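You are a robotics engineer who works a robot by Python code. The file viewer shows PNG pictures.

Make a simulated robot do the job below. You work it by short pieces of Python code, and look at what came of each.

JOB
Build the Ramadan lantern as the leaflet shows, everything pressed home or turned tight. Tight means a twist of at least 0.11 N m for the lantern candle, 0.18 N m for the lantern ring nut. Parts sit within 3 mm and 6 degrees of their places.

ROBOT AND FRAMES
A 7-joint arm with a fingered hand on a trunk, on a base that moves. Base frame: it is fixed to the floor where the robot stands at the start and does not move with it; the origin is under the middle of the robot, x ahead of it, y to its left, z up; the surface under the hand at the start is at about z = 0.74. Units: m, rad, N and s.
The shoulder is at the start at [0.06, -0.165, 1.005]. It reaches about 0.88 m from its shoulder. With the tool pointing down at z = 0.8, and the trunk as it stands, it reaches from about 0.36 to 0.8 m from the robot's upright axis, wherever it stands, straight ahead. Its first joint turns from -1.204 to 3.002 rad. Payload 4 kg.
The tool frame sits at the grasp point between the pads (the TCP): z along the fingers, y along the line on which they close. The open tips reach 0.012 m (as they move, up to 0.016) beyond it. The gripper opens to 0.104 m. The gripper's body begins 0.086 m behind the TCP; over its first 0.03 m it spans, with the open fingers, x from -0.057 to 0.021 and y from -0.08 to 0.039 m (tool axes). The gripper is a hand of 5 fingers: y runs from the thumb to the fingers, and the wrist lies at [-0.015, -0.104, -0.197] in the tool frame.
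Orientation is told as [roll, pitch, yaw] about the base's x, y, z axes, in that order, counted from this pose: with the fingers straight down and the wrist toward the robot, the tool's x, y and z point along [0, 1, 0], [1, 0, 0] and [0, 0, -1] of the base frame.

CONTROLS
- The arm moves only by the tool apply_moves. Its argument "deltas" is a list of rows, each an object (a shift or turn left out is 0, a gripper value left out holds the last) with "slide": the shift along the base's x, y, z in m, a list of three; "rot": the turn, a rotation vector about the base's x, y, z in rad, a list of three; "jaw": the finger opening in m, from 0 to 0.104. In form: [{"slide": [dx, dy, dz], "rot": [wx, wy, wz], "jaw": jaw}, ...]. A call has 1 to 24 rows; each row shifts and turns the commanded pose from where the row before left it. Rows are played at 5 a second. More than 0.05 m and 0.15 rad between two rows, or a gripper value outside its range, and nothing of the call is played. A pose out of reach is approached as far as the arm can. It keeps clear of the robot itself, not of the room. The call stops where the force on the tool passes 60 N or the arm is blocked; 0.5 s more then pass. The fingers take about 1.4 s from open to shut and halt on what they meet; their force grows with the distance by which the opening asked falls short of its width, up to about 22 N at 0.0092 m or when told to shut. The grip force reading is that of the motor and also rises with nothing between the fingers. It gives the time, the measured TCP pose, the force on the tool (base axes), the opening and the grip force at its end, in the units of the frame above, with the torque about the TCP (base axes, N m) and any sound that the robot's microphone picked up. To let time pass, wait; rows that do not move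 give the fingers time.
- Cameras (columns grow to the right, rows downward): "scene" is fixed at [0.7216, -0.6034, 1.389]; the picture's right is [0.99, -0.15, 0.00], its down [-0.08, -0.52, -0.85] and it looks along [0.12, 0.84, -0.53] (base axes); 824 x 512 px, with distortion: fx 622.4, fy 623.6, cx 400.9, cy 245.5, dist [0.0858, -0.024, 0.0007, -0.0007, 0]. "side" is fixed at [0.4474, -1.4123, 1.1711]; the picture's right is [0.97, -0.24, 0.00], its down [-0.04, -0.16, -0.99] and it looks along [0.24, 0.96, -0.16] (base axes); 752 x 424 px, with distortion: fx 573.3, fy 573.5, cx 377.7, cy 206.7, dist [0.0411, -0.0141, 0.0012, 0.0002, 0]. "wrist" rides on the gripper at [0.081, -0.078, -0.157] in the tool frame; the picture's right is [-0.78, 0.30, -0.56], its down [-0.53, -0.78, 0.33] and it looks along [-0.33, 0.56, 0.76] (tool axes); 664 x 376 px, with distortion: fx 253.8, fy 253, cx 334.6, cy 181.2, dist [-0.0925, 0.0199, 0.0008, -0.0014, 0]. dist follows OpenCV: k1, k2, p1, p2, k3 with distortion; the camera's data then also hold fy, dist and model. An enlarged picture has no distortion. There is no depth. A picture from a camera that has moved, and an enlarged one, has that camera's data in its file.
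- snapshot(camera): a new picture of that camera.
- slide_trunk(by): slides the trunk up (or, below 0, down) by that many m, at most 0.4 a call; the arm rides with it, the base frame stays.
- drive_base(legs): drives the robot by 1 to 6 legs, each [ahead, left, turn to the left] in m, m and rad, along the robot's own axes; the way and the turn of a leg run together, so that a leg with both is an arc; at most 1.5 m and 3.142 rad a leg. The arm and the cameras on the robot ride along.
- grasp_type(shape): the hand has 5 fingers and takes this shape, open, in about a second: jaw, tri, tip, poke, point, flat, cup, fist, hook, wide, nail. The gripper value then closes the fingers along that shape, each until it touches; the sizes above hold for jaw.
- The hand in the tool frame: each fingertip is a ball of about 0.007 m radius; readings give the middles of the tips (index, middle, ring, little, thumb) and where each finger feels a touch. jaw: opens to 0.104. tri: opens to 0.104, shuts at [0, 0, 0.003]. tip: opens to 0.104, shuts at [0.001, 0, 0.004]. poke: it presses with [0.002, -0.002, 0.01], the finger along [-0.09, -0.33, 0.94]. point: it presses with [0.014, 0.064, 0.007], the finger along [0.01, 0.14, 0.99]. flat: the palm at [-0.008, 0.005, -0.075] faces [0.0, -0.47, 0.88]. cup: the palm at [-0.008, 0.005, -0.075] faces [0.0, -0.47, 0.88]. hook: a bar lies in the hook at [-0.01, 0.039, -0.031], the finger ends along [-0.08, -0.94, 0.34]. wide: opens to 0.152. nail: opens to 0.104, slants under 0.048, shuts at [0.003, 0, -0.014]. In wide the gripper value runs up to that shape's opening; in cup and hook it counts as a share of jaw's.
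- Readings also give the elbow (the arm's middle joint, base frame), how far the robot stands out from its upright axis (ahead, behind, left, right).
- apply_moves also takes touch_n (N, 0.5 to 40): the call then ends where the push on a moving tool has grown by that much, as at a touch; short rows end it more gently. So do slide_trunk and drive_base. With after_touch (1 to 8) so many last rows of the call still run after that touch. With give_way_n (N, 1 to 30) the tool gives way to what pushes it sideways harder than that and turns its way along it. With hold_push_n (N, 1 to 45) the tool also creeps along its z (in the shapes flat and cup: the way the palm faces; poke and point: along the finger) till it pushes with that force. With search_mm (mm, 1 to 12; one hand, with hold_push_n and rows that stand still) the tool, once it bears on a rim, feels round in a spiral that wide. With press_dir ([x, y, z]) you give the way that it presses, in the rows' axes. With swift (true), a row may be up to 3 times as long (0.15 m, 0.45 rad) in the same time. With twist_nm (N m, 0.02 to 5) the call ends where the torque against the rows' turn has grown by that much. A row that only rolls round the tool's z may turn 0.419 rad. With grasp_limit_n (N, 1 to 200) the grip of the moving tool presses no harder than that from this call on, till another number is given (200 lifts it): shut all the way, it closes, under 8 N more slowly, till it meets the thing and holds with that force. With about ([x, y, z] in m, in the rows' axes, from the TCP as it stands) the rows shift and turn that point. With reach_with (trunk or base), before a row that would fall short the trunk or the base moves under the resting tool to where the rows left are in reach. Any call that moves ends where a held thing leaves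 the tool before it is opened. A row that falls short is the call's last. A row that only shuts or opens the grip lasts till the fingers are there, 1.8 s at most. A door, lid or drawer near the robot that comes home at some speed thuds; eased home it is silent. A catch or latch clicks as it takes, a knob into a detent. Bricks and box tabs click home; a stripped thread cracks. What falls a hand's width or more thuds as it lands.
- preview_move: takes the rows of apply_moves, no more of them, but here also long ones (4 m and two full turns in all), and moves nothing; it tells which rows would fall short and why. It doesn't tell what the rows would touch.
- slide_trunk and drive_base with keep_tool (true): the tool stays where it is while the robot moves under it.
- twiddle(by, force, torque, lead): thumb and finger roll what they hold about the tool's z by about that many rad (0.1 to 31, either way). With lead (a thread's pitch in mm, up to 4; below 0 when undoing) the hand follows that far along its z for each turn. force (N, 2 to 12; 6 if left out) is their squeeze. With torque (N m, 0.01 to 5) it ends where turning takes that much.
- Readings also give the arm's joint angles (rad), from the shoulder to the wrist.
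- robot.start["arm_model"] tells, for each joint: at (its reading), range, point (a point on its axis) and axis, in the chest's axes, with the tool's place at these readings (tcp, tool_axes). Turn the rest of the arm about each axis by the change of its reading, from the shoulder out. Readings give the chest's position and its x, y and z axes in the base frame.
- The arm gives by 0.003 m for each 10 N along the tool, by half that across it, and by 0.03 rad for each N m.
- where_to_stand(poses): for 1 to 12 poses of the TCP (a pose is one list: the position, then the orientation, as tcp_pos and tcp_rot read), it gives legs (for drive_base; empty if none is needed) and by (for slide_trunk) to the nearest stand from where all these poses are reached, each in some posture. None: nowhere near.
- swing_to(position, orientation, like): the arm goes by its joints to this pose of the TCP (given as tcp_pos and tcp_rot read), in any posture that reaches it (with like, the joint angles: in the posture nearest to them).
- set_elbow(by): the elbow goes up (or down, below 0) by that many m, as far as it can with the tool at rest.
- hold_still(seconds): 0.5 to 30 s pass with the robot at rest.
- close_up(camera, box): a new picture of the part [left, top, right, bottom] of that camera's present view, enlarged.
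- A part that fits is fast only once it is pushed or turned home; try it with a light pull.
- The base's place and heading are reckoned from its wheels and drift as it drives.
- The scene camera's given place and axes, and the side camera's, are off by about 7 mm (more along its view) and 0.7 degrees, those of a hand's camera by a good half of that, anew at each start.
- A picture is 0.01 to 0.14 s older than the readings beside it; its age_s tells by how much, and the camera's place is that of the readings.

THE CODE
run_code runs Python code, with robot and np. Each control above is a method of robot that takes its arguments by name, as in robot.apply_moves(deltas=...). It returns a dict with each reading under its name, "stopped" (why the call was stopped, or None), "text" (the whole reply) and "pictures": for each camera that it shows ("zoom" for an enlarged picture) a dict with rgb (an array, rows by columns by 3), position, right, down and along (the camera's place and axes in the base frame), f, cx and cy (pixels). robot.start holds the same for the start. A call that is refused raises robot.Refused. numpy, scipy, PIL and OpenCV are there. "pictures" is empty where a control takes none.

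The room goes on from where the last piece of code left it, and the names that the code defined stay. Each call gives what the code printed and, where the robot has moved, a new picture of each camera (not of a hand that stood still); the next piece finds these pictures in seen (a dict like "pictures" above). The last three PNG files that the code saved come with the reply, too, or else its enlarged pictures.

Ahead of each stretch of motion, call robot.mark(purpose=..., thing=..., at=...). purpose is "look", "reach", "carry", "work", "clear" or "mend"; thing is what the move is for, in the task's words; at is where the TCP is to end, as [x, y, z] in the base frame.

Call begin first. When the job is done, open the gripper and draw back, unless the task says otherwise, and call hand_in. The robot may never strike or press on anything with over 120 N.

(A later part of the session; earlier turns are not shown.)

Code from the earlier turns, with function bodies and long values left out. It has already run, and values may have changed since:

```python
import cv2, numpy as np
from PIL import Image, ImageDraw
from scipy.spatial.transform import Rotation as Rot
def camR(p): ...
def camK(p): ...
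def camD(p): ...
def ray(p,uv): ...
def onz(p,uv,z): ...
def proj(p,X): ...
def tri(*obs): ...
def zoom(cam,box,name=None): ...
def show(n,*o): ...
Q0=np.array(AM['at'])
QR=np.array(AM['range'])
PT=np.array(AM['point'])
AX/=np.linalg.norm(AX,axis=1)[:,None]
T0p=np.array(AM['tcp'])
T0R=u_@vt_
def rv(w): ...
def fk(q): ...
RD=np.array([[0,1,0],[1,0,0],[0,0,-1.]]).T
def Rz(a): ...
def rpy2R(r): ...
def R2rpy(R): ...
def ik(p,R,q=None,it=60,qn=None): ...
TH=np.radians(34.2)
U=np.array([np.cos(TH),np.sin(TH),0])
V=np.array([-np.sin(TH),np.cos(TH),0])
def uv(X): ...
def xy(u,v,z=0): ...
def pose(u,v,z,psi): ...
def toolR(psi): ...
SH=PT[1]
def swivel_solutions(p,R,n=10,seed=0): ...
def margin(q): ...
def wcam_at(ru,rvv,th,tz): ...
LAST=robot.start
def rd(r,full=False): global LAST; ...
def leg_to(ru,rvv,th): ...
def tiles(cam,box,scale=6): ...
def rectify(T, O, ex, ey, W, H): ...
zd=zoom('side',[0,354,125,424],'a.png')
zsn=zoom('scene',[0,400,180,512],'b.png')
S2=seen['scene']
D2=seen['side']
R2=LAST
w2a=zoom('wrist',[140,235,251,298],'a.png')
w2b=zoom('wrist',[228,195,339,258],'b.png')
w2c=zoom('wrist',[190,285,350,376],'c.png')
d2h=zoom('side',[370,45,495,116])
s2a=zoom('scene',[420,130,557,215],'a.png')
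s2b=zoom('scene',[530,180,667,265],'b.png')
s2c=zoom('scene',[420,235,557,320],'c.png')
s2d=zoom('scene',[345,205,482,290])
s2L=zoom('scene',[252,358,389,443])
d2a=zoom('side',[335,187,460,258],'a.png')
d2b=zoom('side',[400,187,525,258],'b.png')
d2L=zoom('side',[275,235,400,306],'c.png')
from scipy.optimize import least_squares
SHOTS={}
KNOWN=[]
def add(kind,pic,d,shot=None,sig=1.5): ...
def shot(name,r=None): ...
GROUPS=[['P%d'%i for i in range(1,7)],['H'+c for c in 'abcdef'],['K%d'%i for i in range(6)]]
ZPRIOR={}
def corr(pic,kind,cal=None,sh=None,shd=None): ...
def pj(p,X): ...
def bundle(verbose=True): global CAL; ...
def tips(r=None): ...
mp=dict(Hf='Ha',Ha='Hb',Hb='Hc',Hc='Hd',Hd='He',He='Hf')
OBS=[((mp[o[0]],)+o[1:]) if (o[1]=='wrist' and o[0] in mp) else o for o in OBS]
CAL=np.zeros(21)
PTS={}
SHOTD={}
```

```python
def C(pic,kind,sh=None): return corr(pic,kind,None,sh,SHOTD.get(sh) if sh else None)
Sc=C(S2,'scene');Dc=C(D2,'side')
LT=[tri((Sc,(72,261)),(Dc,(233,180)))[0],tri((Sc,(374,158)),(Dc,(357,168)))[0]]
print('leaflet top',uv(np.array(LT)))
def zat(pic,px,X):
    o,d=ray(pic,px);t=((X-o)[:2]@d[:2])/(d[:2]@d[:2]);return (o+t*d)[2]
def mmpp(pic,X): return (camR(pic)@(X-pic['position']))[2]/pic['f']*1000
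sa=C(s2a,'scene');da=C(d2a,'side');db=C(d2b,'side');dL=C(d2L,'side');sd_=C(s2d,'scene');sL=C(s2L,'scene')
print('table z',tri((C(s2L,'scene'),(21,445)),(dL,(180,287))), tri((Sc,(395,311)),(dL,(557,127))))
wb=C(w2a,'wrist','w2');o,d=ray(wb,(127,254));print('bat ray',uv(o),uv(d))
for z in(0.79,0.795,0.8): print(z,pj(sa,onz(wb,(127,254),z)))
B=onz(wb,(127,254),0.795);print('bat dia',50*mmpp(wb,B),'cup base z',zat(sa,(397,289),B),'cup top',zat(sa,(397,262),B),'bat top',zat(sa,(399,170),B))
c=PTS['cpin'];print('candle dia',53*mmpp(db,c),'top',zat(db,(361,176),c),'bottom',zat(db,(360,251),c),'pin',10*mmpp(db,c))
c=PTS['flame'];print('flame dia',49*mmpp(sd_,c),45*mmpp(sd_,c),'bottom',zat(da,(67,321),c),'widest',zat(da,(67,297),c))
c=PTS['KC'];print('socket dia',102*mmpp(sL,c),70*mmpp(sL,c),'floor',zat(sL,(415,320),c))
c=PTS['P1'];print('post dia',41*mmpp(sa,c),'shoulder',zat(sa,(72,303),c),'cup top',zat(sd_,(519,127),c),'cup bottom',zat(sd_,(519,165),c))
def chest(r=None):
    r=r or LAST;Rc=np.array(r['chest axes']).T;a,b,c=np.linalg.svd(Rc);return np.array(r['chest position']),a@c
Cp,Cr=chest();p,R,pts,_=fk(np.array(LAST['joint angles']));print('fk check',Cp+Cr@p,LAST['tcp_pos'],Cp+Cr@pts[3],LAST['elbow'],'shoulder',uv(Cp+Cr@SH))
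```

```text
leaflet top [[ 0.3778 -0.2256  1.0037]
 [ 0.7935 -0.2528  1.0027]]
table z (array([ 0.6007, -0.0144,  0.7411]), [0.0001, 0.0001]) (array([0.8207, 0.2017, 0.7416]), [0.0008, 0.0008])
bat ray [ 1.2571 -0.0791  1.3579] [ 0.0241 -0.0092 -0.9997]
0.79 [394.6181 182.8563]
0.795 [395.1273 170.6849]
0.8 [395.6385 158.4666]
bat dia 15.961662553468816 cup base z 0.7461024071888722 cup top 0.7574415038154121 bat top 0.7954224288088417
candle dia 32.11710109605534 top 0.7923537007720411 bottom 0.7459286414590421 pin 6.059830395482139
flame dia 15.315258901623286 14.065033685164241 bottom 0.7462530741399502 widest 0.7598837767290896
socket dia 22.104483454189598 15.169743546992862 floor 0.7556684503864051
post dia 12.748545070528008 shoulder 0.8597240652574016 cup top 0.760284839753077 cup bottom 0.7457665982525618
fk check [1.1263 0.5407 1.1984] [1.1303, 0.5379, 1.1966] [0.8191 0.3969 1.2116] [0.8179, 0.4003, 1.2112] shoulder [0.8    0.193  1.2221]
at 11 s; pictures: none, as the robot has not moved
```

```python
LB=[xy(0.383,-0.085,0.742),xy(0.80,-0.108,0.742)]
LT=[np.array(x) for x in LT]
_s=np.linspace(0,1,44)[:,None,None];_t=np.linspace(0,1,16)[None,:,None]
LPTS=((LT[0]*(1-_s)+LT[1]*_s)*(1-_t)+(LB[0]*(1-_s)+LB[1]*_s)*_t).reshape(-1,3)
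def segd(P,a,b):
    d=b-a;t=np.clip((P-a)@d/(d@d+1e-12),0,1);return np.linalg.norm(P-a-t[:,None]*d,axis=1).min()
WR=np.array([-0.015,-0.105,-0.197])
def clear_parts(p,R,el,sh):
    w=p+R@WR;T=lambda x:p+R@np.array(x)
    return dict(up=segd(LPTS,sh,el)-0.06,el=segd(LPTS,el,el)-0.07,fore=segd(LPTS,el,w)-0.047,wrist=segd(LPTS,w,w)-0.06,hand=segd(LPTS,w,T([-0.015,-0.03,-0.10]))-0.043,cam=segd(LPTS,T([0.081,-0.078,-0.157]),T([0.081,-0.078,-0.157]))-0.035)
def elbow_at(sh,w,sw):
    d=np.linalg.norm(w-sh);n=(w-sh)/d;l1,l2=0.3405,0.3206
    if d>l1+l2: return None
    a=(l1*l1-l2*l2+d*d)/(2*d);r=np.sqrt(l1*l1-a*a);up=np.array([0,0,1.])-n*n[2];up/=np.linalg.norm(up);rt=np.cross(n,up)
    return sh+n*a+r*(up*np.cos(sw)+rt*np.sin(sw))   # sw: 0 up, 90 deg to the right
def swivel(r=None):
    r=r or LAST;Cp,Cr=chest(r);sh=Cp+Cr@SH;w=np.array(r['tcp_pos'])+rpy2R(r['tcp_rot'])@WR;n=(w-sh)/np.linalg.norm(w-sh)
    up=np.array([0,0,1.])-n*n[2];up/=np.linalg.norm(up);rt=np.cross(n,up);e=np.array(r['elbow'])-sh
    return np.degrees(np.arctan2(e@rt,e@up))
print('swivel now',swivel())
for name,shuv in [('now',(0.80,0.193)),('closer',(0.85,0.15))]:
  for zs in (1.16,1.222,1.28):
    sh=xy(*shuv,zs)
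    for psi in(-120,-150,-175,-195):
        p=xy(0.565,-0.393,0.798);R=toolR(psi);w=p+R@WR;s=''
        for sw in (0,45,75,100):
            el=elbow_at(sh,w,np.radians(sw))
            if el is None: continue
            c=clear_parts(p,R,el,sh);k=min(c,key=c.get);s+=' sw%d %s %.3f'%(sw,k,c[k])
        print(name,zs,psi,'d %.3f'%np.linalg.norm(w-sh),s)
```

```text
swivel now 120.590884250343
now 1.16 -120 d 0.551  sw0 fore -0.008 sw45 fore -0.019 sw75 fore -0.033 sw100 fore -0.045
now 1.16 -150 d 0.567  sw0 fore 0.012 sw45 fore -0.001 sw75 fore -0.021 sw100 fore -0.040
now 1.16 -175 d 0.600  sw0 fore 0.030 sw45 fore 0.014 sw75 fore -0.009 sw100 fore -0.032
now 1.16 -195 d 0.634  sw0 fore 0.032 sw45 fore 0.018 sw75 fore -0.002 sw100 fore -0.022
now 1.222 -120 d 0.572  sw0 fore -0.007 sw45 fore -0.016 sw75 fore -0.028 sw100 fore -0.039
now 1.222 -150 d 0.588  sw0 fore 0.014 sw45 fore 0.002 sw75 fore -0.014 sw100 fore -0.032
now 1.222 -175 d 0.620  sw0 fore 0.031 sw45 fore 0.019 sw75 fore 0.000 sw100 fore -0.019
now 1.222 -195 d 0.653  sw0 fore 0.026 sw45 fore 0.018 sw75 fore 0.007 sw100 fore -0.004
now 1.28 -120 d 0.598  sw0 fore -0.007 sw45 fore -0.015 sw75 fore -0.025 sw100 fore -0.035
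now 1.28 -150 d 0.612  sw0 fore 0.014 sw45 fore 0.004 sw75 fore -0.009 sw100 fore -0.023
now 1.28 -175 d 0.644  sw0 fore 0.027 sw45 fore 0.019 sw75 fore 0.006 sw100 fore -0.005
now 1.28 -195 d 0.676 
closer 1.16 -120 d 0.534  sw0 fore -0.005 sw45 fore -0.017 sw75 fore -0.032 sw100 fore -0.043
closer 1.16 -150 d 0.544  sw0 fore 0.017 sw45 fore 0.002 sw75 fore -0.020 sw100 fore -0.042
closer 1.16 -175 d 0.574  sw0 fore 0.041 sw45 fore 0.021 sw75 fore -0.006 sw100 fore -0.033
closer 1.16 -195 d 0.607  sw0 fore 0.052 sw45 fore 0.031 sw75 fore 0.003 sw100 fore -0.025
closer 1.222 -120 d 0.556  sw0 wrist -0.005 sw45 fore -0.015 sw75 fore -0.028 sw100 fore -0.041
closer 1.222 -150 d 0.566  sw0 fore 0.020 sw45 fore 0.006 sw75 fore -0.013 sw100 fore -0.032
closer 1.222 -175 d 0.595  sw0 fore 0.043 sw45 fore 0.026 sw75 fore 0.003 sw100 fore -0.021
closer 1.222 -195 d 0.627  sw0 fore 0.053 sw45 fore 0.036 sw75 fore 0.014 sw100 fore -0.008
closer 1.28 -120 d 0.582  sw0 wrist -0.005 sw45 fore -0.013 sw75 fore -0.025 sw100 fore -0.035
closer 1.28 -150 d 0.591  sw0 fore 0.020 sw45 fore 0.008 sw75 fore -0.008 sw100 fore -0.024
closer 1.28 -175 d 0.619  sw0 fore 0.042 sw45 fore 0.028 sw75 fore 0.010 sw100 fore -0.008
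closer 1.28 -195 d 0.650  sw0 fore 0.045 sw45 fore 0.035 sw75 fore 0.022 sw100 fore 0.010
at 11 s; pictures: none, as the robot has not moved
```

```python
def sw_of(sh,el,w):
    n=(w-sh)/np.linalg.norm(w-sh);up=np.array([0,0,1.])-n*n[2];up/=np.linalg.norm(up);rt=np.cross(n,up);e=el-sh
    return np.arctan2(e@rt,e@up)
# closed form: shoulder triple, elbow, wrist triple
def two_axis(a1,a2,p,q):
    # angles t1,t2 with R(a1,t1)R(a2,t2)p=q
    c=a1@a2;al=(c*(a2@p)-a1@q)/(c*c-1);be=(c*(a1@q)-a2@p)/(c*c-1);x=np.cross(a1,a2)
    g2=(p@p-al*al-be*be-2*al*be*c)/(x@x)
    if g2<0: return []
    out=[]
    for g in(np.sqrt(g2),-np.sqrt(g2)):
        z=al*a1+be*a2+g*x;out.append((one_axis(a1,z,q),one_axis(a2,p,z)))
    return out
def one_axis(a,p,q):
    p=p-a*(a@p);q=q-a*(a@q);return np.arctan2(a@np.cross(p,q),p@q)
def triple(i,R):
    out=[]
    for t1,t2 in two_axis(AX[i],AX[i+1],AX[i+2],R@AX[i+2]):
        M=(rv(AX[i]*t1)@rv(AX[i+1]*t2)).T@R;x=np.cross(AX[i+2],[0.3,0.5,0.8]);t3=one_axis(AX[i+2],x,M@x)
        q=Q0[i:i+3]+[t1,t2,t3];mid=QR[i:i+3].mean(1);out.append((q-mid+np.pi)%(2*np.pi)-np.pi+mid)
    return out
WRm=T0R.T@(PT[5]-T0p)
def frame(a,b):
    a=a/np.linalg.norm(a);c=np.cross(a,b);c/=np.linalg.norm(c);return np.array([a,np.cross(c,a),c]).T
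def ik_sw(p,R,sw):
    # p,R in chest axes
    w=p+R@WRm;el=elbow_at(SH,w,sw)
    if el is None: return []
    bend=np.arccos(np.clip((el-SH)@(w-el)/np.linalg.norm(el-SH)/np.linalg.norm(w-el),-1,1))
    b0=np.arccos((PT[3]-SH)@(PT[5]-PT[3])/np.linalg.norm(PT[3]-SH)/np.linalg.norm(PT[5]-PT[3]))
    R4=rv(AX[3]*(bend-b0));Rs=frame(el-SH,w-el)@frame(PT[3]-SH,R4@(PT[5]-PT[3])).T
    Rw=(Rs@R4).T@R@T0R.T
    return [np.r_[a,Q0[3]+bend-b0,b] for a in triple(0,Rs) for b in triple(4,Rw)]
q=np.array(LAST['joint angles']);p,R,pts,_=fk(q);print([x.round(2) for x in ik_sw(p,R,sw_of(SH,pts[3],pts[5]))][:4],q)
def toolR(psi,tilt=0): return Rz(np.radians(psi)+TH)@RD@rv(np.array([0,np.radians(-tilt),0]))   # tilt>0: wrist toward tool +x
print(RD.T@(toolR(-np.degrees(TH),15)@WR))
def clear_parts(p,R,el,sh):
    w=p+R@WR;T=lambda x:p+R@np.array(x);m=el+(w-el)*0.45
    return dict(up=segd(LPTS,sh,el)-0.055,el=segd(LPTS,el,el)-0.068,fore=min(segd(LPTS,el,m)-0.047,segd(LPTS,m,w)-0.037),wrist=segd(LPTS,w,w)-0.058,hand=segd(LPTS,w,T([-0.015,-0.045,-0.118]))-0.04,cam=segd(LPTS,T([0.081,-0.078,-0.157]),T([0.081,-0.078,-0.157]))-0.035)
def study(ru,rv_,th,zs,tasks,sws=(-30,0,30,60,90,120)):
    Cp=xy(ru,rv_,zs);Cr=Rz(np.radians(th)+TH);sh=Cp+Cr@SH;print('STAND',ru,rv_,th,zs,'shoulder',uv(sh))
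    for n,(a,b,z,psi,tl) in tasks.items():
        P=xy(a,b,z);R=toolR(psi,tl);w=P+R@WR;s=''
        for sw in sws:
            S=ik_sw(Cr.T@(P-Cp),Cr.T@R,np.radians(sw))
            if not S: continue
            q=max(S,key=margin);c=clear_parts(P,R,Cp+Cr@fk(q)[2][3],sh)
            s+=' |%d m%.2f c%.3f'%(sw,margin(q),min(c.values()))
        print('  %-8s d%.3f'%(n,np.linalg.norm(w-sh)),s)
tasks=dict(ctr=(0.565,-0.393,0.80,-175,0),ctr2=(0.565,-0.393,0.80,-200,0),s90=(0.565,-0.336,0.858,90,0),s270=(0.565,-0.45,0.858,-90,0),s30=(0.614,-0.3645,0.858,-150,0),s150=(0.516,-0.3645,0.858,-210,0),s330=(0.614,-0.4215,0.858,-210,0),s330b=(0.614,-0.4215,0.858,-30,0),bat=(1.271,-0.084,0.79,0,0),candle=(1.281,-0.304,0.785,-45,0),flame=(0.88,-0.119,0.76,-90,0),hex=(1.19,-0.381,0.755,-65,0),pan1=(0.885,-0.25,0.85,-90,0),pan6=(1.25,-0.26,0.85,-90,0),post1=(1.01,-0.166,0.865,-90,0),nut=(0.565,-0.393,0.99,-150,0))
study(0.9016,0.3369,-54.5,1.222,tasks);study(0.80,0.305,-15,1.222,tasks);study(0.83,0.315,-30,1.222,tasks)
```

```text
[array([ 1.5 ,  0.36, -0.92,  1.54,  0.87, -1.82,  0.86]), array([ 1.5 ,  0.36, -0.92,  1.54, -2.27,  1.82, -2.28]), array([-1.64,  2.78,  2.22,  1.54,  0.87, -1.82,  0.86]), array([-1.64,  2.78,  2.22,  1.54, -2.27,  1.82, -2.28])] [ 1.501  0.365 -0.923  1.536  0.874 -1.819  0.857]
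[ 0.0365 -0.105  -0.1942]
STAND 0.9016 0.3369 -54.5 1.222 shoulder [0.8016 0.1958 1.2224]
  ctr      d0.623  |-30 m-0.11 c0.039 |0 m-0.39 c0.041 |30 m-0.04 c0.035 |60 m0.76 c0.021 |90 m0.63 c0.001 |120 m0.53 c-0.021
  ctr2     d0.664 
  s90      d0.695 
  s270     d0.620  |-30 m0.02 c0.062 |0 m-0.17 c0.062 |30 m-0.18 c0.062 |60 m0.76 c0.056 |90 m0.80 c0.040 |120 m0.80 c0.023
  s30      d0.533  |-30 m0.08 c0.016 |0 m0.07 c0.016 |30 m0.17 c0.016 |60 m0.13 c0.016 |90 m0.62 c0.016 |120 m0.45 c0.013
  s150     d0.650  |-30 m-0.13 c0.078 |0 m-0.46 c0.082 |30 m0.03 c0.077 |60 m0.45 c0.066 |90 m0.37 c0.050 |120 m0.29 c0.034
  s330     d0.684 
  s330b    d0.666 
  bat      d0.524  |-30 m-0.21 c0.334 |0 m-0.51 c0.334 |30 m-0.11 c0.293 |60 m0.33 c0.191 |90 m0.84 c0.115 |120 m0.79 c0.107
  candle   d0.635  |-30 m-0.07 c0.316 |0 m-0.57 c0.288 |30 m-0.09 c0.243 |60 m0.42 c0.199 |90 m0.62 c0.170 |120 m0.58 c0.166
  flame    d0.344  |-30 m-0.26 c0.077 |0 m-0.26 c0.077 |30 m-0.31 c0.077 |60 m0.30 c0.077 |90 m0.34 c0.077 |120 m0.34 c0.077
  hex      d0.648  |-30 m-0.07 c0.243 |0 m-0.57 c0.226 |30 m-0.06 c0.196 |60 m0.47 c0.168 |90 m0.47 c0.152 |120 m0.47 c0.151
  pan1     d0.389  |-30 m-0.09 c0.039 |0 m-0.21 c0.039 |30 m0.14 c0.039 |60 m0.04 c0.039 |90 m0.51 c0.039 |120 m0.51 c0.039
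  pan6     d0.585  |-30 m-0.17 c0.396 |0 m-0.51 c0.377 |30 m-0.07 c0.313 |60 m0.40 c0.233 |90 m0.67 c0.170 |120 m0.55 c0.156
  post1    d0.359  |-30 m-0.29 c0.186 |0 m-0.56 c0.186 |30 m-0.16 c0.186 |60 m0.18 c0.186 |90 m0.40 c0.119 |120 m0.28 c0.114
  nut      d0.546  |-30 m0.30 c0.117 |0 m0.15 c0.117 |30 m0.42 c0.117 |60 m0.73 c0.117 |90 m0.55 c0.117 |120 m0.35 c0.115
STAND 0.8 0.305 -15 1.222 shoulder [0.8126 0.1326 1.2224]
  ctr      d0.568  |-30 m0.27 c0.061 |0 m0.83 c0.062 |30 m0.22 c0.054 |60 m0.20 c0.034 |90 m0.28 c0.002 |120 m0.39 c-0.029
  ctr2     d0.609  |-30 m-0.04 c0.075 |0 m0.89 c0.081 |30 m-0.04 c0.070 |60 m0.05 c0.043 |90 m0.24 c0.007 |120 m0.24 c-0.026
  s90      d0.641  |-30 m-0.20 c0.101 |0 m-0.30 c0.104 |30 m-0.08 c0.095 |60 m0.16 c0.077 |90 m0.04 c0.054 |120 m-0.11 c0.031
  s270     d0.570  |-30 m0.68 c0.062 |0 m0.26 c0.062 |30 m0.27 c0.062 |60 m0.27 c0.062 |90 m0.13 c0.040 |120 m0.26 c0.015
  s30      d0.477  |-30 m0.63 c0.016 |0 m0.56 c0.016 |30 m0.49 c0.016 |60 m0.32 c0.016 |90 m0.14 c0.016 |120 m0.33 c0.010
  s150     d0.596  |-30 m0.62 c0.099 |0 m0.57 c0.099 |30 m0.32 c0.099 |60 m0.37 c0.085 |90 m0.25 c0.049 |120 m0.08 c0.013
  s330     d0.625  |-30 m0.14 c0.116 |0 m0.44 c0.122 |30 m0.50 c0.113 |60 m0.13 c0.090 |90 m0.22 c0.059 |120 m0.08 c0.024
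  s330b    d0.617  |-30 m-0.10 c0.039 |0 m-0.10 c0.039 |30 m0.10 c0.039 |60 m0.33 c0.039 |90 m0.27 c0.039 |120 m0.26 c0.023
  bat      d0.484  |-30 m-0.13 c0.334 |0 m-0.27 c0.334 |30 m-0.18 c0.299 |60 m0.34 c0.184 |90 m0.89 c0.079 |120 m0.89 c0.056
  candle   d0.586  |-30 m-0.09 c0.340 |0 m-0.31 c0.311 |30 m-0.14 c0.245 |60 m0.53 c0.166 |90 m1.04 c0.101 |120 m1.04 c0.088
  flame    d0.308  |-30 m-0.33 c0.077 |0 m-0.34 c0.077 |30 m-0.24 c0.077 |60 m0.14 c0.077 |90 m0.17 c0.077 |120 m0.22 c0.077
  hex      d0.596  |-30 m-0.13 c0.276 |0 m-0.40 c0.246 |30 m-0.06 c0.193 |60 m0.68 c0.121 |90 m0.98 c0.065 |120 m0.98 c0.060
  pan1     d0.333  |-30 m0.16 c0.039 |0 m-0.10 c0.039 |30 m0.31 c0.039 |60 m0.31 c0.039 |90 m0.17 c0.039 |120 m0.31 c0.039
  pan6     d0.540  |-30 m-0.06 c0.385 |0 m-0.26 c0.367 |30 m-0.12 c0.319 |60 m0.35 c0.222 |90 m0.56 c0.132 |120 m0.40 c0.103
  post1    d0.311  |-30 m-0.07 c0.186 |0 m-0.11 c0.186 |30 m0.23 c0.186 |60 m0.23 c0.171 |90 m0.23 c0.078 |120 m0.17 c0.065
  nut      d0.490  |-30 m0.33 c0.117 |0 m0.30 c0.117 |30 m0.24 c0.117 |60 m0.19 c0.117 |90 m0.14 c0.117 |120 m0.12 c0.103
STAND 0.83 0.315 -30 1.222 shoulder [0.7975 0.1452 1.2224]
  ctr      d0.576  |-30 m0.05 c0.058 |0 m0.09 c0.060 |30 m0.91 c0.052 |60 m0.01 c0.033 |90 m0.43 c0.002 |120 m0.39 c-0.029
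  ctr2     d0.617  |-30 m-0.11 c0.069 |0 m-0.29 c0.075 |30 m0.03 c0.065 |60 m0.58 c0.040 |90 m0.38 c0.008 |120 m0.25 c-0.023
  s90      d0.647  |-30 m-0.19 c0.093 |0 m-0.43 c0.096 |30 m0.30 c0.089 |60 m0.18 c0.074 |90 m0.04 c0.054 |120 m-0.09 c0.035
  s270     d0.574  |-30 m0.44 c0.062 |0 m0.73 c0.062 |30 m0.22 c0.062 |60 m0.41 c0.062 |90 m0.42 c0.040 |120 m0.45 c0.015
  s30      d0.485  |-30 m0.32 c0.016 |0 m0.48 c0.016 |30 m0.66 c0.016 |60 m0.60 c0.016 |90 m0.33 c0.016 |120 m0.37 c0.010
  s150     d0.603  |-30 m0.20 c0.099 |0 m0.34 c0.099 |30 m0.72 c0.099 |60 m0.25 c0.084 |90 m0.25 c0.049 |120 m0.08 c0.015
  s330     d0.635  |-30 m-0.03 c0.107 |0 m-0.24 c0.113 |30 m-0.18 c0.105 |60 m0.41 c0.086 |90 m0.23 c0.059 |120 m0.11 c0.029
  s330b    d0.621  |-30 m0.24 c0.039 |0 m0.79 c0.039 |30 m0.35 c0.039 |60 m0.22 c0.039 |90 m0.33 c0.039 |120 m0.53 c0.025
  bat      d0.501  |-30 m-0.16 c0.334 |0 m-0.52 c0.334 |30 m-0.18 c0.293 |60 m0.34 c0.183 |90 m0.97 c0.085 |120 m0.97 c0.067
  candle   d0.604  |-30 m-0.10 c0.329 |0 m-0.37 c0.300 |30 m-0.10 c0.238 |60 m0.47 c0.169 |90 m0.92 c0.115 |120 m0.92 c0.105
  flame    d0.317  |-30 m-0.30 c0.077 |0 m-0.32 c0.077 |30 m-0.33 c0.077 |60 m0.25 c0.077 |90 m0.25 c0.077 |120 m0.25 c0.077
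  hex      d0.613  |-30 m-0.13 c0.264 |0 m-0.45 c0.237 |30 m-0.05 c0.186 |60 m0.55 c0.125 |90 m0.85 c0.081 |120 m0.85 c0.077
  pan1     d0.347  |-30 m0.03 c0.039 |0 m-0.06 c0.039 |30 m0.35 c0.039 |60 m0.35 c0.039 |90 m0.28 c0.039 |120 m0.35 c0.039
  pan6     d0.559  |-30 m-0.12 c0.390 |0 m-0.50 c0.368 |30 m-0.15 c0.311 |60 m0.38 c0.221 |90 m0.60 c0.140 |120 m0.44 c0.115
  post1    d0.327  |-30 m-0.17 c0.186 |0 m-0.33 c0.186 |30 m0.12 c0.186 |60 m-0.01 c0.174 |90 m0.29 c0.083 |120 m0.18 c0.069
  nut      d0.497  |-30 m0.58 c0.117 |0 m0.29 c0.117 |30 m0.40 c0.117 |60 m0.46 c0.117 |90 m0.46 c0.117 |120 m0.25 c0.104
at 11 s; pictures: none, as the robot has not moved
```

```python
cal0=CAL.copy();cal0[:3]=0
a=corr(zsn,'scene',cal0);b=corr(zd,'side',cal0)
x,y,h=-0.1667,0.3735,-0.345
def rb(X): return Rz(h).T@(X-[x,y,0])
for p1,p2 in [((79,243),(587,314)),((91,299),(609,344)),((56,366),(588,381))]:
    X,e=tri((a,p1),(b,p2));print(rb(X),e)
zt=X[2]
print('dark top outline');print(np.array([rb(onz(a,s,zt)) for s in [(0,193),(70,202),(110,230),(120,265),(112,315),(70,380),(0,462)]]))
print('bumper');
for zb in(0.06,0.1,0.14): print(zb,np.array([rb(onz(a,s,zb)) for s in [(193,311),(217,345),(226,385),(218,440),(165,511)]])[:,:2].round(3).tolist())
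print(np.array([rb(onz(b,s,zt)) for s in [(130,281),(210,277),(400,286),(560,294),(620,315),(632,350),(615,385),(570,420)]]))
print('table edge now',[uv(onz(Sc,s,0.741)) for s in [(0,356),(78,324),(345,212),(455,165)]])
```

```text
[0.126  0.1537 0.2407] [0.001, 0.001]
[0.1554 0.125  0.2407] [0.001, 0.001]
[0.1664 0.0872 0.2414] [0.001, 0.001]
dark top outline
[[0.0639 0.1736 0.2414]
 [0.103  0.1752 0.2414]
 [0.1351 0.1635 0.2414]
 [0.1548 0.1454 0.2414]
 [0.1713 0.1183 0.2414]
 [0.1772 0.0817 0.2414]
 [0.1765 0.0364 0.2414]]
bumper
0.06 [[0.056, 0.246], [0.085, 0.228], [0.107, 0.206], [0.125, 0.174], [0.126, 0.131]]
0.1 [[0.09, 0.22], [0.117, 0.203], [0.139, 0.181], [0.157, 0.15], [0.158, 0.108]]
0.14 [[0.123, 0.194], [0.15, 0.177], [0.171, 0.156], [0.188, 0.126], [0.189, 0.085]]
[[-0.1416  0.1627  0.2414]
 [-0.1009  0.1709  0.2414]
 [ 0.0093  0.171   0.2414]
 [ 0.1014  0.1707  0.2414]
 [ 0.1465  0.1522  0.2414]
 [ 0.1732  0.1181  0.2414]
 [ 0.1839  0.0839  0.2414]
 [ 0.1802  0.0497  0.2414]]
table edge now [array([0.3035, 0.0448, 0.741 ]), array([0.4113, 0.0406, 0.741 ]), array([0.9471, 0.0258, 0.741 ]), array([1.2843, 0.0179, 0.741 ])]
at 11 s; pictures: none, as the robot has not moved
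```

```python
for zs in (1.222,1.27):
    study(0.87,0.30,-40,zs,tasks,sws=(15,30,45,60,75,90))
Cp=xy(0.87,0.30,1.222);Cr=Rz(np.radians(-40)+TH)
for n in tasks:
    a,b,z,psi,tl=tasks[n]
    for sw in (45,70):
        S=[q.round(2) for q in ik_sw(Cr.T@(xy(a,b,z)-Cp),Cr.T@toolR(psi,tl),np.radians(sw)) if margin(q)>0]
        print(n,sw,*S)
```

```text
STAND 0.87 0.3 -40 1.222 shoulder [0.8085 0.1384 1.2224]
  ctr      d0.573  |15 m0.05 c0.058 |30 m0.12 c0.053 |45 m-0.07 c0.044 |60 m0.58 c0.033 |75 m0.60 c0.018 |90 m0.53 c0.002
  ctr2     d0.613  |15 m-0.31 c0.075 |30 m-0.09 c0.067 |45 m0.53 c0.056 |60 m0.59 c0.041 |75 m0.48 c0.025 |90 m0.38 c0.008
  s90      d0.645  |15 m-0.34 c0.096 |30 m0.05 c0.091 |45 m0.26 c0.084 |60 m0.19 c0.075 |75 m0.12 c0.065 |90 m0.04 c0.054
  s270     d0.573  |15 m0.74 c0.062 |30 m0.25 c0.062 |45 m0.72 c0.062 |60 m0.42 c0.062 |75 m0.30 c0.052 |90 m0.27 c0.040
  s30      d0.481  |15 m0.52 c0.016 |30 m0.66 c0.016 |45 m0.75 c0.016 |60 m0.75 c0.016 |75 m0.33 c0.016 |90 m0.19 c0.016
  s150     d0.600  |15 m0.25 c0.099 |30 m0.43 c0.099 |45 m0.61 c0.095 |60 m0.03 c0.084 |75 m0.36 c0.068 |90 m0.25 c0.049
  s330     d0.630  |15 m-0.24 c0.115 |30 m-0.19 c0.109 |45 m0.21 c0.100 |60 m0.41 c0.088 |75 m0.32 c0.074 |90 m0.23 c0.059
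  s330b    d0.620  |15 m0.52 c0.039 |30 m0.79 c0.039 |45 m0.35 c0.039 |60 m0.05 c0.039 |75 m0.22 c0.039 |90 m0.43 c0.039
  bat      d0.489  |15 m-0.36 c0.331 |30 m-0.16 c0.297 |45 m0.06 c0.241 |60 m0.31 c0.183 |75 m0.61 c0.128 |90 m0.92 c0.081
  candle   d0.593  |15 m-0.35 c0.278 |30 m-0.11 c0.243 |45 m0.15 c0.205 |60 m0.43 c0.167 |75 m0.72 c0.133 |90 m0.97 c0.106
  flame    d0.311  |15 m-0.36 c0.077 |30 m-0.31 c0.077 |45 m-0.01 c0.077 |60 m0.23 c0.077 |75 m0.23 c0.077 |90 m0.23 c0.077
  hex      d0.603  |15 m-0.34 c0.223 |30 m-0.08 c0.191 |45 m0.19 c0.157 |60 m0.48 c0.123 |75 m0.80 c0.093 |90 m0.93 c0.071
  pan1     d0.339  |15 m0.15 c0.039 |30 m0.33 c0.039 |45 m0.33 c0.039 |60 m0.33 c0.039 |75 m0.32 c0.039 |90 m0.33 c0.039
  pan6     d0.547  |15 m-0.33 c0.348 |30 m-0.12 c0.316 |45 m0.12 c0.270 |60 m0.38 c0.221 |75 m0.66 c0.175 |90 m0.58 c0.135
  post1    d0.317  |15 m-0.24 c0.186 |30 m-0.01 c0.186 |45 m0.01 c0.186 |60 m0.07 c0.172 |75 m0.25 c0.133 |90 m0.25 c0.081
  nut      d0.494  |15 m0.33 c0.117 |30 m0.42 c0.117 |45 m0.51 c0.117 |60 m0.57 c0.117 |75 m0.61 c0.117 |90 m0.50 c0.117
STAND 0.87 0.3 -40 1.27 shoulder [0.8085 0.1384 1.2704]
  ctr      d0.593  |15 m-0.37 c0.059 |30 m0.07 c0.054 |45 m0.95 c0.047 |60 m0.83 c0.037 |75 m0.72 c0.025 |90 m0.63 c0.011
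  ctr2     d0.633  |15 m-0.05 c0.073 |30 m0.36 c0.067 |45 m0.68 c0.058 |60 m0.66 c0.047 |75 m0.57 c0.034 |90 m0.49 c0.021
  s90      d0.659  |15 m0.26 c0.086 |30 m0.26 c0.084 |45 m0.25 c0.081 |60 m0.21 c0.077 |75 m0.17 c0.073 |90 m0.13 c0.069
  s270     d0.589  |15 m0.58 c0.062 |30 m0.44 c0.062 |45 m0.17 c0.062 |60 m0.00 c0.062 |75 m0.19 c0.057 |90 m0.37 c0.047
  s30      d0.500  |15 m0.41 c0.016 |30 m0.74 c0.016 |45 m0.76 c0.016 |60 m0.26 c0.016 |75 m0.11 c0.016 |90 m0.35 c0.016
  s150     d0.615  |15 m-0.22 c0.099 |30 m-0.17 c0.099 |45 m0.66 c0.099 |60 m0.55 c0.090 |75 m0.44 c0.078 |90 m0.34 c0.062
  s330     d0.644  |15 m-0.19 c0.113 |30 m0.14 c0.109 |45 m0.54 c0.102 |60 m0.48 c0.093 |75 m0.40 c0.083 |90 m0.33 c0.072
  s330b    d0.635  |15 m-0.09 c0.039 |30 m0.65 c0.039 |45 m0.65 c0.039 |60 m0.60 c0.039 |75 m0.62 c0.039 |90 m0.65 c0.039
  bat      d0.514  |15 m-0.36 c0.334 |30 m-0.16 c0.306 |45 m0.07 c0.255 |60 m0.32 c0.201 |75 m0.61 c0.150 |90 m0.92 c0.107
  candle   d0.614  |15 m-0.33 c0.281 |30 m-0.08 c0.251 |45 m0.18 c0.220 |60 m0.45 c0.189 |75 m0.74 c0.161 |90 m0.84 c0.139
  flame    d0.353  |15 m-0.38 c0.077 |30 m-0.16 c0.077 |45 m0.19 c0.077 |60 m0.38 c0.077 |75 m0.38 c0.077 |90 m0.38 c0.077
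  hex      d0.626  |15 m-0.29 c0.225 |30 m-0.03 c0.199 |45 m0.24 c0.173 |60 m0.53 c0.147 |75 m0.74 c0.124 |90 m0.74 c0.108
  pan1     d0.366  |15 m0.06 c0.039 |30 m0.09 c0.039 |45 m0.07 c0.039 |60 m0.17 c0.039 |75 m0.42 c0.039 |90 m0.42 c0.039
  pan6     d0.564  |15 m-0.34 c0.365 |30 m-0.12 c0.328 |45 m0.12 c0.285 |60 m0.38 c0.240 |75 m0.66 c0.197 |90 m0.65 c0.159
  post1    d0.343  |15 m-0.24 c0.186 |30 m-0.08 c0.186 |45 m-0.14 c0.186 |60 m0.14 c0.178 |75 m0.34 c0.147 |90 m0.34 c0.104
  nut      d0.500  |15 m0.42 c0.117 |30 m0.52 c0.117 |45 m0.60 c0.117 |60 m0.65 c0.117 |75 m0.64 c0.117 |90 m0.56 c0.117
ctr 45
ctr 70 [-0.57  1.37  0.08  1.17  0.98 -1.32  2.13] [-0.57  1.37  0.08  1.17 -2.16  1.32 -1.02]
ctr2 45 [ 1.18  1.41 -2.04  0.89  1.57 -1.3   2.35] [ 1.18  1.41 -2.04  0.89 -1.57  1.3  -0.79]
ctr2 70 [ 0.18  1.36 -0.66  0.89  1.19 -1.49  2.31] [ 0.18  1.36 -0.66  0.89 -1.96  1.49 -0.83]
s90 45 [ 1.1   1.43 -1.92  0.57 -0.96  1.75 -0.13]
s90 70 [ 0.34  1.4  -0.75  0.57 -1.36  1.86 -0.08]
s270 45 [ 1.01  1.78 -1.84  1.16  1.99 -0.26  0.14] [ 1.01  1.78 -1.84  1.16 -1.15  0.26 -3.  ]
s270 70 [ 1.8   1.9  -2.24  1.16  1.51 -0.5   0.26] [ 1.8   1.9  -2.24  1.16 -1.63  0.5  -2.88]
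s30 45 [ 0.37  1.81 -1.21  1.63  1.05 -1.    2.2 ] [ 0.37  1.81 -1.21  1.63 -2.09  1.   -0.94]
s30 70 [ 1.64  1.85 -2.13  1.63  0.84 -1.27  1.99] [ 1.64  1.85 -2.13  1.63 -2.3   1.27 -1.15]
s150 45 [-0.32  1.64 -0.51  0.99  1.64 -1.39  2.4 ] [-0.32  1.64 -0.51  0.99 -1.5   1.39 -0.75]
s150 70 [-0.78  1.43  0.35  0.99  1.26 -1.61  2.37] [-0.78  1.43  0.35  0.99 -1.88  1.61 -0.77]
s330 45 [ 1.53  1.28 -2.36  0.74  1.74 -1.5   2.4 ] [ 1.53  1.28 -2.36  0.74 -1.4   1.5  -0.75]
s330 70 [ 0.97  1.33 -1.4   0.74  1.34 -1.66  2.39] [ 0.97  1.33 -1.4   0.74 -1.8   1.66 -0.75]
s330b 45 [ 1.39  1.67 -2.22  0.83 -0.15  0.92  1.48]
s330b 70 [-1.01  1.34  0.59  0.83  2.48 -0.99 -1.46] [-1.01  1.34  0.59  0.83 -0.66  0.99  1.68] [ 2.13  1.8  -2.55  0.83  2.48 -0.99 -1.46] [ 2.13  1.8  -2.55  0.83 -0.66  0.99  1.68]
bat 45 [ 1.66  0.4  -2.5   1.6   0.38 -0.25  1.62] [ 1.66  0.4  -2.5   1.6  -2.76  0.25 -1.52]
bat 70 [ 1.4   0.6  -2.06  1.6   0.84 -0.44  0.82] [ 1.4   0.6  -2.06  1.6  -2.31  0.44 -2.32]
candle 45 [ 1.52  0.42 -2.42  1.04  1.16 -0.39  1.3 ] [ 1.52  0.42 -2.42  1.04 -1.98  0.39 -1.84]
candle 70 [ 1.33  0.54 -1.94  1.04  0.98 -0.59  1.08] [ 1.33  0.54 -1.94  1.04 -2.16  0.59 -2.06]
flame 45
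flame 70 [ 0.1   1.33 -1.14  2.28  0.01 -1.42  2.21]
hex 45 [ 1.43  0.55 -2.38  0.97  1.07 -0.48  1.53] [ 1.43  0.55 -2.38  0.97 -2.07  0.48 -1.62]
hex 70 [ 1.23  0.65 -1.87  0.97  0.87 -0.65  1.31] [ 1.23  0.65 -1.87  0.97 -2.27  0.65 -1.83]
pan1 45 [-0.7   1.92 -0.17  2.19  0.44 -1.    2.29] [-0.7   1.92 -0.17  2.19 -2.7   1.   -0.85]
pan1 70 [ 1.84  1.61 -2.48  2.19  0.45 -1.17  1.88] [ 1.84  1.61 -2.48  2.19 -2.69  1.17 -1.26]
pan6 45 [ 1.72  0.34 -2.45  1.32  1.24 -1.03  2.09] [ 1.72  0.34 -2.45  1.32 -1.91  1.03 -1.05]
pan6 70 [ 1.49  0.5  -2.    1.32  0.95 -1.27  1.96] [ 1.49  0.5  -2.    1.32 -2.19  1.27 -1.19]
post1 45 [-1.14  2.36  0.38  2.26  0.72 -1.24  2.62] [-1.14  2.36  0.38  2.26 -2.42  1.24 -0.52]
post1 70 [ 1.61  1.1  -2.23  2.26  0.62 -1.49  2.29] [ 1.61  1.1  -2.23  2.26 -2.52  1.49 -0.85]
nut 45 [ 0.4   2.06 -1.12  1.57  1.34 -1.    1.83] [ 0.4   2.06 -1.12  1.57 -1.8   1.   -1.31]
nut 70 [ 1.07  1.96 -1.42  1.57  1.09 -1.3   1.71] [ 1.07  1.96 -1.42  1.57 -2.05  1.3  -1.43]
at 11 s; pictures: none, as the robot has not moved
```

```python
L=leg_to(0.885,0.298,-44);print(L)
robot.mark(purpose='reach',thing='battery',at=list(xy(1.30,-0.166,1.197)))
r=rd(robot.drive_base(legs=[L]),True)
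print(uv([*r['robot x, y, heading'][:2],0]),np.degrees(r['robot x, y, heading'][2]-TH),uv(r['tcp_pos']))
```

```text
[0.018697363877693315, -0.03798997553054219, 0.18395773330455578]
time: 12.4
tcp_pos: [1.175, 0.606, 1.1965]
tcp_rot: [0.002, 0.005, -0.174]
contact_force: [0.3, 0.6, -0.6]
torque: [-0.02, 0.01, -0.03]
finger_gap: 0.1038
finger_force: 0.0
shape: jaw
fingertips: [[0.0064, 0.0589, 0.0027], [-0.0108, 0.0591, 0.0038], [-0.0281, 0.0592, -0.0004], [-0.0435, 0.0575, -0.0194], [-0.0003, -0.0593, 0.0024]]
joint angles: [1.501, 0.363, -0.925, 1.532, 0.873, -1.819, 0.857]
elbow: [0.8963, 0.4122, 1.2112]
trunk travel left (down, up): [-0.718, 0.192]
robot x, y, heading: [0.5622, 0.7451, -0.174]
stands out: [0.702, 0.24, 0.24, 0.352]
chest position: [0.5678, 0.7434, 1.2225]
chest axes: [[0.985, -0.1726, -0.0035], [0.1726, 0.985, 0.0019], [0.0031, -0.0025, 1.0]]
[0.8838 0.3003 0.    ] -44.16946563527633 [ 1.3124 -0.1592  1.1965]
at 12 s; pictures: scene, wrist, side
```

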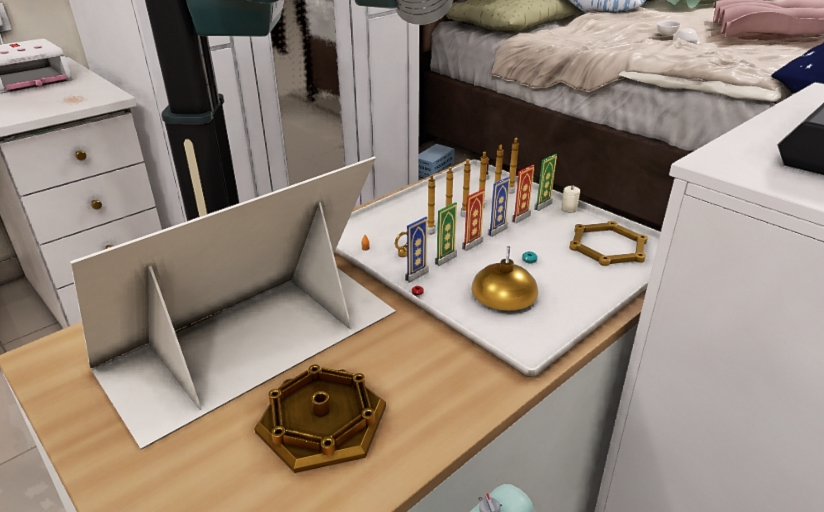

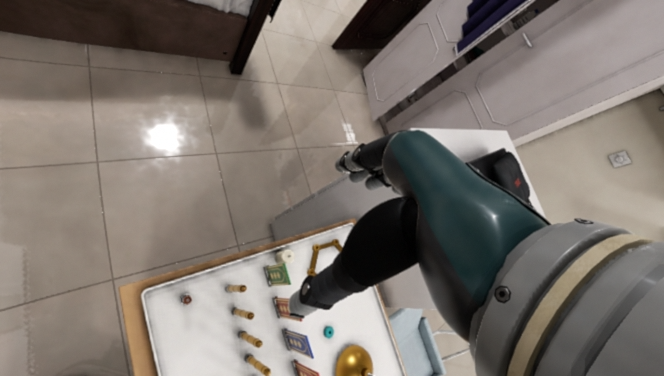

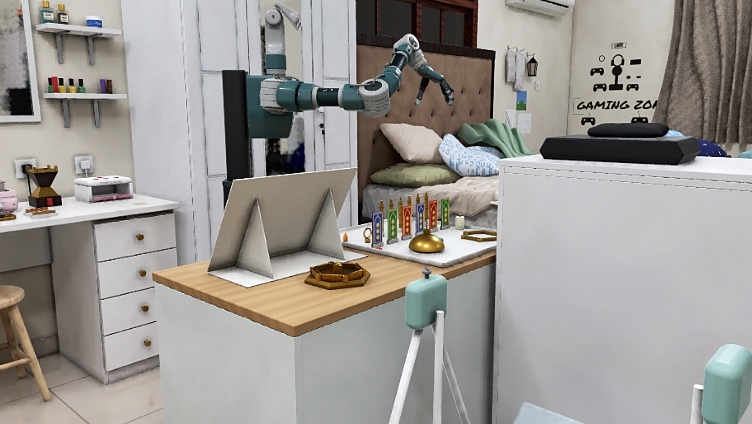

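```python
SIZE={'wrist':(664,376),'scene':(824,512),'side':(752,424)}
def zoom_at(kind,X,scale=6,sh=None,base=None):
    base=base or robot.snapshot(camera=kind)['pictures'][kind]
    c=proj(C(base,kind,sh),X);w,h=SIZE[kind];tw,th=int(np.ceil(w/scale)),int(np.ceil(h/scale))
    x=int(np.clip(c[0]-tw/2,0,w-tw));y=int(np.clip(c[1]-th/2,0,h-th))
    return zoom(kind,[x,y,x+tw,y+th])
SHEET=[]
def sheet(items,name='a.png',half=50,mag=3,cols=5,sh=None):
    # items: (label,kind,X); each cell is centred on the predicted point, ticks every 10 px of the enlarged picture
    global SHEET;SHEET=[];cells=[];bases={}
    for lab,kind,X in items:
        if kind not in bases: bases[kind]=robot.snapshot(camera=kind)['pictures'][kind]
        z=zoom_at(kind,X,6,sh,bases[kind]);c=pj(C(z,kind,sh),X);n=2*half*mag
        M=np.array([[1/mag,0,c[0]-half],[0,1/mag,c[1]-half]])
        im=cv2.warpAffine(z['rgb'],M,(n,n),flags=cv2.INTER_CUBIC|cv2.WARP_INVERSE_MAP)
        m=half*mag
        for d in(-1,1):
            cv2.line(im,(m+d*5,m),(m+d*14,m),(0,255,255),1);cv2.line(im,(m,m+d*5),(m,m+d*14),(0,255,255),1)
        cv2.putText(im,'%d %s %s'%(len(cells),lab,kind),(4,16),cv2.FONT_HERSHEY_SIMPLEX,0.5,(255,0,255),1);cv2.rectangle(im,(0,0),(n-1,n-1),(0,0,0),1)
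        cells.append(im);SHEET.append((lab,kind,z,M,n,cols))
    while len(cells)%cols: cells.append(np.zeros_like(cells[0]))
    Image.fromarray(np.vstack([np.hstack(cells[i:i+cols]) for i in range(0,len(cells),cols)])).save(name)
def pick(x,y):
    n,cols=SHEET[0][4:6];i=int(y//n)*cols+int(x//n);lab,kind,z,M,_,_=SHEET[i]
    return lab,kind,z,M@np.array([x%n,y%n,1.])
def addpicks(ps,sh=None,sig=1.0):
    for x,y in ps:
        lab,kind,z,px=pick(x,y);add(kind,z,{lab:px},sh if kind=='wrist' else None,sig if kind=='wrist' else 1.5)
PTS['bat']=onz(wb,(127,254),0.7955);add('wrist',w2a,dict(bat=(127,254)),'w2',1)
R3=LAST;shot('w3')
sheet([(n,'wrist',PTS[n]) for n in ['bat','P6','P5','P4','P3','cpin','Ha','Hb','Hc']]+[('thumb','side',tips()[4])])
```

```text
at 12 s; pictures: a.png
```

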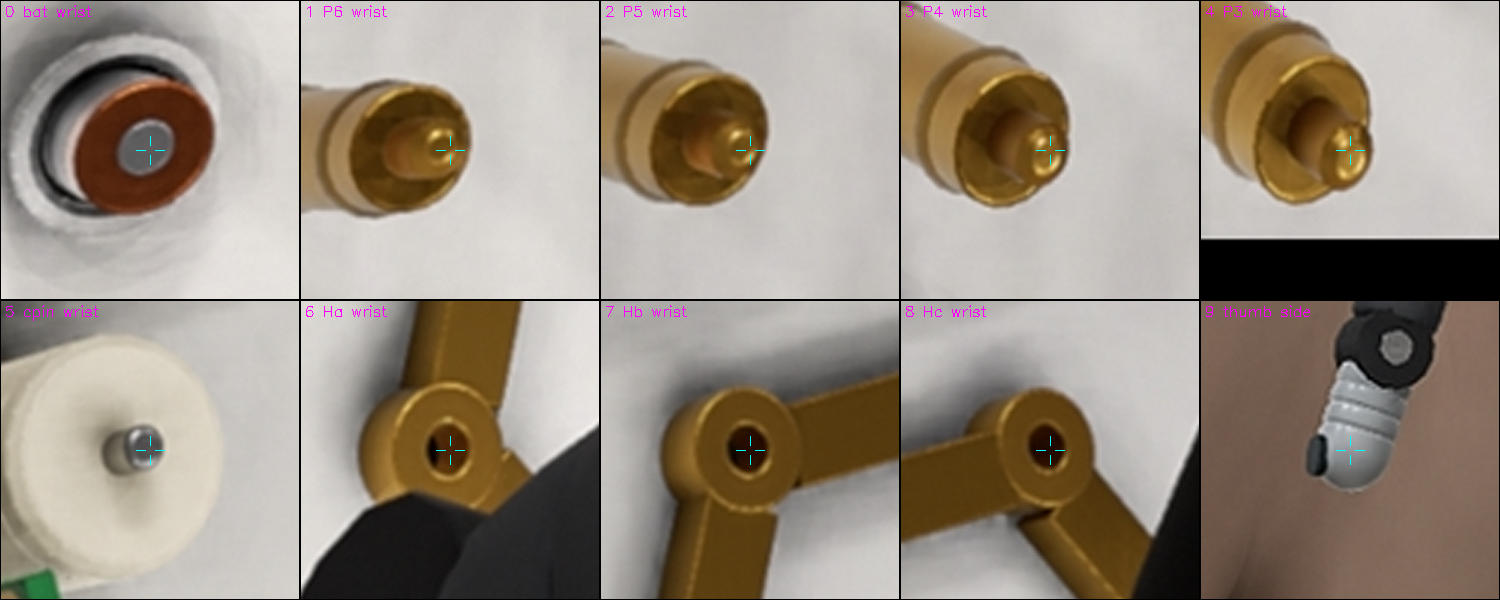

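```python
addpicks([(146,146),(446,147),(745,147),(1045,150),(1347,152),(145,446),(447,448),(747,450),(1046,446)],'w3')
bundle(False)
def cur(r=None):
    r=r or LAST;return np.array(r['tcp_pos'],float),rpy2R(r['tcp_rot'])
def psi_of(R): y=R[:,1];return np.degrees(np.arctan2(y@V,y@U))
def st(r=None):
    r=r or LAST;p,R=cur(r);Cp,Cr=chest(r);c=clear_parts(p,R,np.array(r['elbow']),Cp+Cr@SH);k=min(c,key=c.get)
    print('   psi %.1f sw %.0f q'%(psi_of(R),swivel(r)),np.array(r['joint angles']),'elbow',uv(r['elbow']),'chest z',Cp[2],'leaflet',k,round(c[k],3))
robot.mark(purpose='reach',thing='battery',at=list(PTS['bat']-[0,0,0.008]))
r=rd(robot.grasp_type(shape='tip'),True)
print(uv(PTS['bat']),uv(PTS['KC']))
```

```text
time: 13.3
tcp_pos: [1.1746, 0.6064, 1.1968]
tcp_rot: [0.002, 0.003, -0.174]
contact_force: [0.3, 0.7, 0.4]
torque: [0.02, -0.03, 0.0]
finger_gap: 0.103
finger_force: 0.1
shape: tip
fingertips: [[0.001, 0.0575, 0.0026], [-0.0094, -0.0029, -0.0465], [-0.0248, -0.007, -0.0523], [-0.038, -0.0098, -0.0567], [-0.0003, -0.0593, 0.0024]]
joint angles: [1.501, 0.363, -0.925, 1.534, 0.873, -1.819, 0.857]
elbow: [0.8963, 0.4122, 1.2112]
trunk travel left (down, up): [-0.718, 0.192]
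robot x, y, heading: [0.5623, 0.7448, -0.174]
stands out: [0.692, 0.24, 0.24, 0.352]
chest position: [0.5676, 0.7434, 1.2225]
chest axes: [[0.9851, -0.1722, -0.0032], [0.1722, 0.9851, 0.0017], [0.0028, -0.0022, 1.0]]
[ 1.2709 -0.0841  0.7939] [ 0.5634 -0.3934  0.7801]
at 13 s; pictures: scene, wrist, side
```

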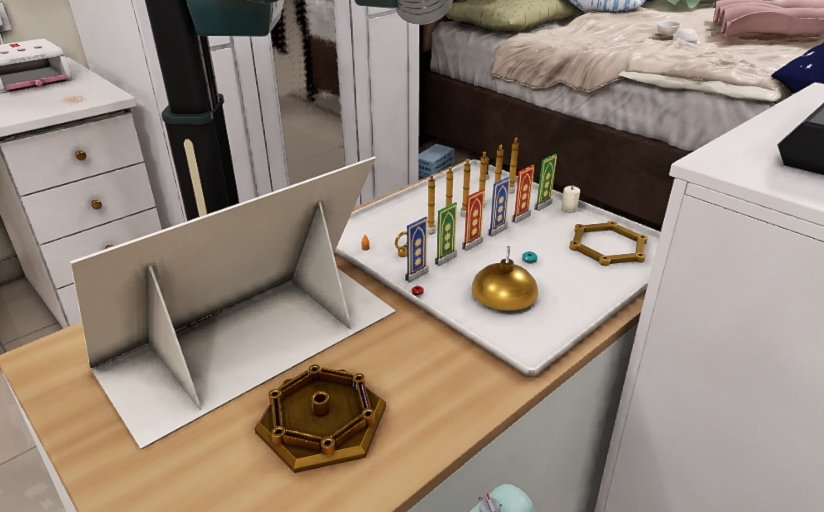

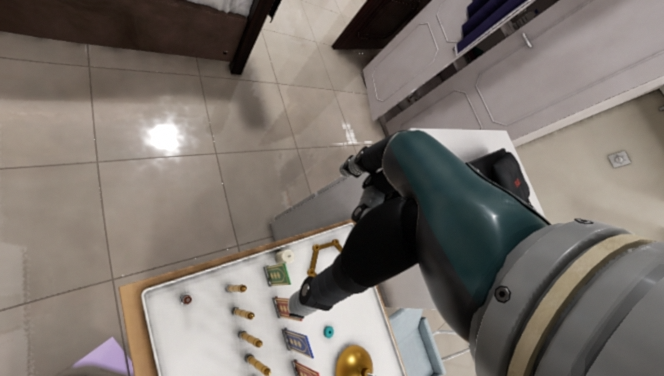

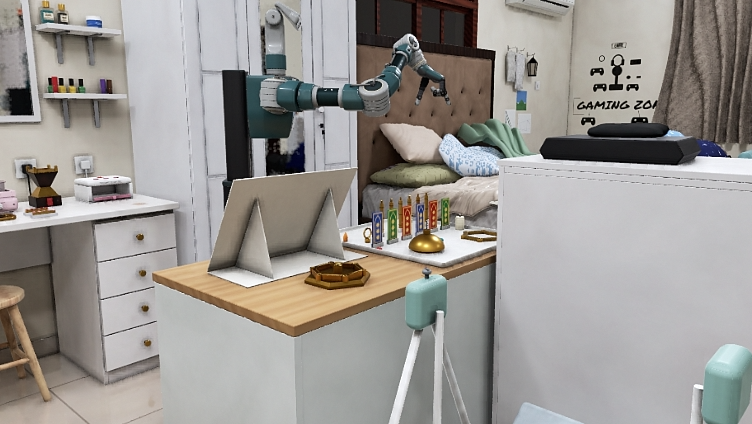

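```python
from scipy.interpolate import PchipInterpolator
def path_rows(way,jaw=None,vmax=0.04,wmax=0.12,nmin=2,jaw0=None,jaw_by=1.0,start=None,ease=True):
    # way: list of (position, psi, tilt) ; smooth curve from the present pose, eased at both ends
    p0,R0=start or cur();ps0=psi_of(R0)
    ps0+=360*np.round((way[0][1]-ps0)/360)
    t0=np.degrees(np.arcsin(R0[2,0]))*TS
    E0=Rot.from_matrix(R0@toolR(ps0,t0).T).as_rotvec()
    K=np.array([np.r_[p0,ps0,t0]]+[np.r_[w[0],w[1],w[2] if len(w)>2 else 0] for w in way])
    cost=lambda D:np.maximum(np.linalg.norm(D[:,:3],axis=1)/vmax,np.radians(np.linalg.norm(D[:,3:],axis=1))/wmax)+1e-6
    s=np.r_[0,np.cumsum(cost(np.diff(K,axis=0)))];f=PchipInterpolator(s,K)
    ss=np.linspace(0,s[-1],400);c=np.r_[0,np.cumsum(cost(np.diff(f(ss),axis=0)))]
    n=max(nmin,int(np.ceil(c[-1]+(1.2 if ease else 0))));w=np.ones(n)
    if ease and n>=3: w[0]=0.5;w[-1]=0.35
    if ease and n>=6: w[-2]=0.8
    fr=np.cumsum(w)/w.sum();rows=[];pp,RR=p0,R0;poses=[]
    j0=LAST['finger_gap'] if jaw0 is None else jaw0
    for a in fr:
        k=f(np.interp(a*c[-1],c,ss));p=k[:3];R=rv(E0*(1-a))@toolR(k[3],k[4])
        row={'slide':(p-pp).tolist(),'rot':Rot.from_matrix(R@RR.T).as_rotvec().tolist()}
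        if jaw is not None: row['jaw']=float(np.clip(j0+(jaw-j0)*min(1,a/jaw_by),0,0.152 if LAST['shape']=='wide' else 0.104))
        rows.append(row);poses.append((p,R));pp,RR=p,R
    return rows,poses
TS=1.0;TS=np.sign(toolR(0,10)[2,0])
def go(way,jaw=None,full=False,kw={},**k):
    rows,poses=path_rows(way,jaw,**k)
    while rows:
        m=len(rows) if len(rows)<=24 else (len(rows)+1)//2
        r=robot.apply_moves(deltas=rows[:m],**kw);rows=rows[m:]
        if r['stopped']: break
    rd(r,full);st();print('   miss mm',(uv(np.array(r['tcp_pos'])-poses[-1][0])*1000).round(1));return r
B=PTS['bat']
r=go([(np.r_[B[:2],0.895],-90)],jaw=0.034,full=True)
```

```text
time: 16.4
tcp_pos: [1.0979, 0.6462, 0.8961]
tcp_rot: [0.002, -0.001, -0.969]
contact_force: [0.0, 0.4, 0.6]
torque: [0.0, 0.02, 0.01]
finger_gap: 0.0335
finger_force: 0.0
shape: tip
fingertips: [[0.0008, 0.0242, 0.0031], [-0.0094, -0.0035, -0.0472], [-0.0249, -0.0068, -0.0547], [-0.0358, -0.0073, -0.0617], [0.0001, -0.0248, 0.003]]
joint angles: [1.066, 0.286, -1.335, 1.67, 0.489, -1.97, 1.934]
elbow: [0.8711, 0.4472, 1.0651]
joints allow a turn about the tool's z of: [1.047, -4.712]
trunk travel left (down, up): [-0.718, 0.192]
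robot x, y, heading: [0.5623, 0.7448, -0.174]
stands out: [0.585, 0.24, 0.24, 0.309]
chest position: [0.5673, 0.7439, 1.2222]
chest axes: [[0.9851, -0.1722, -0.0028], [0.1722, 0.9851, 0.0013], [0.0026, -0.0018, 1.0]]
   psi -89.7 sw 114 q [ 1.066  0.286 -1.335  1.67   0.489 -1.97   1.934] elbow [ 0.9718 -0.1198  1.0651] chest z 1.2222 leaflet el 0.163
   miss mm [0.4 1.4 1.1]
at 16 s; pictures: scene, wrist, side
```

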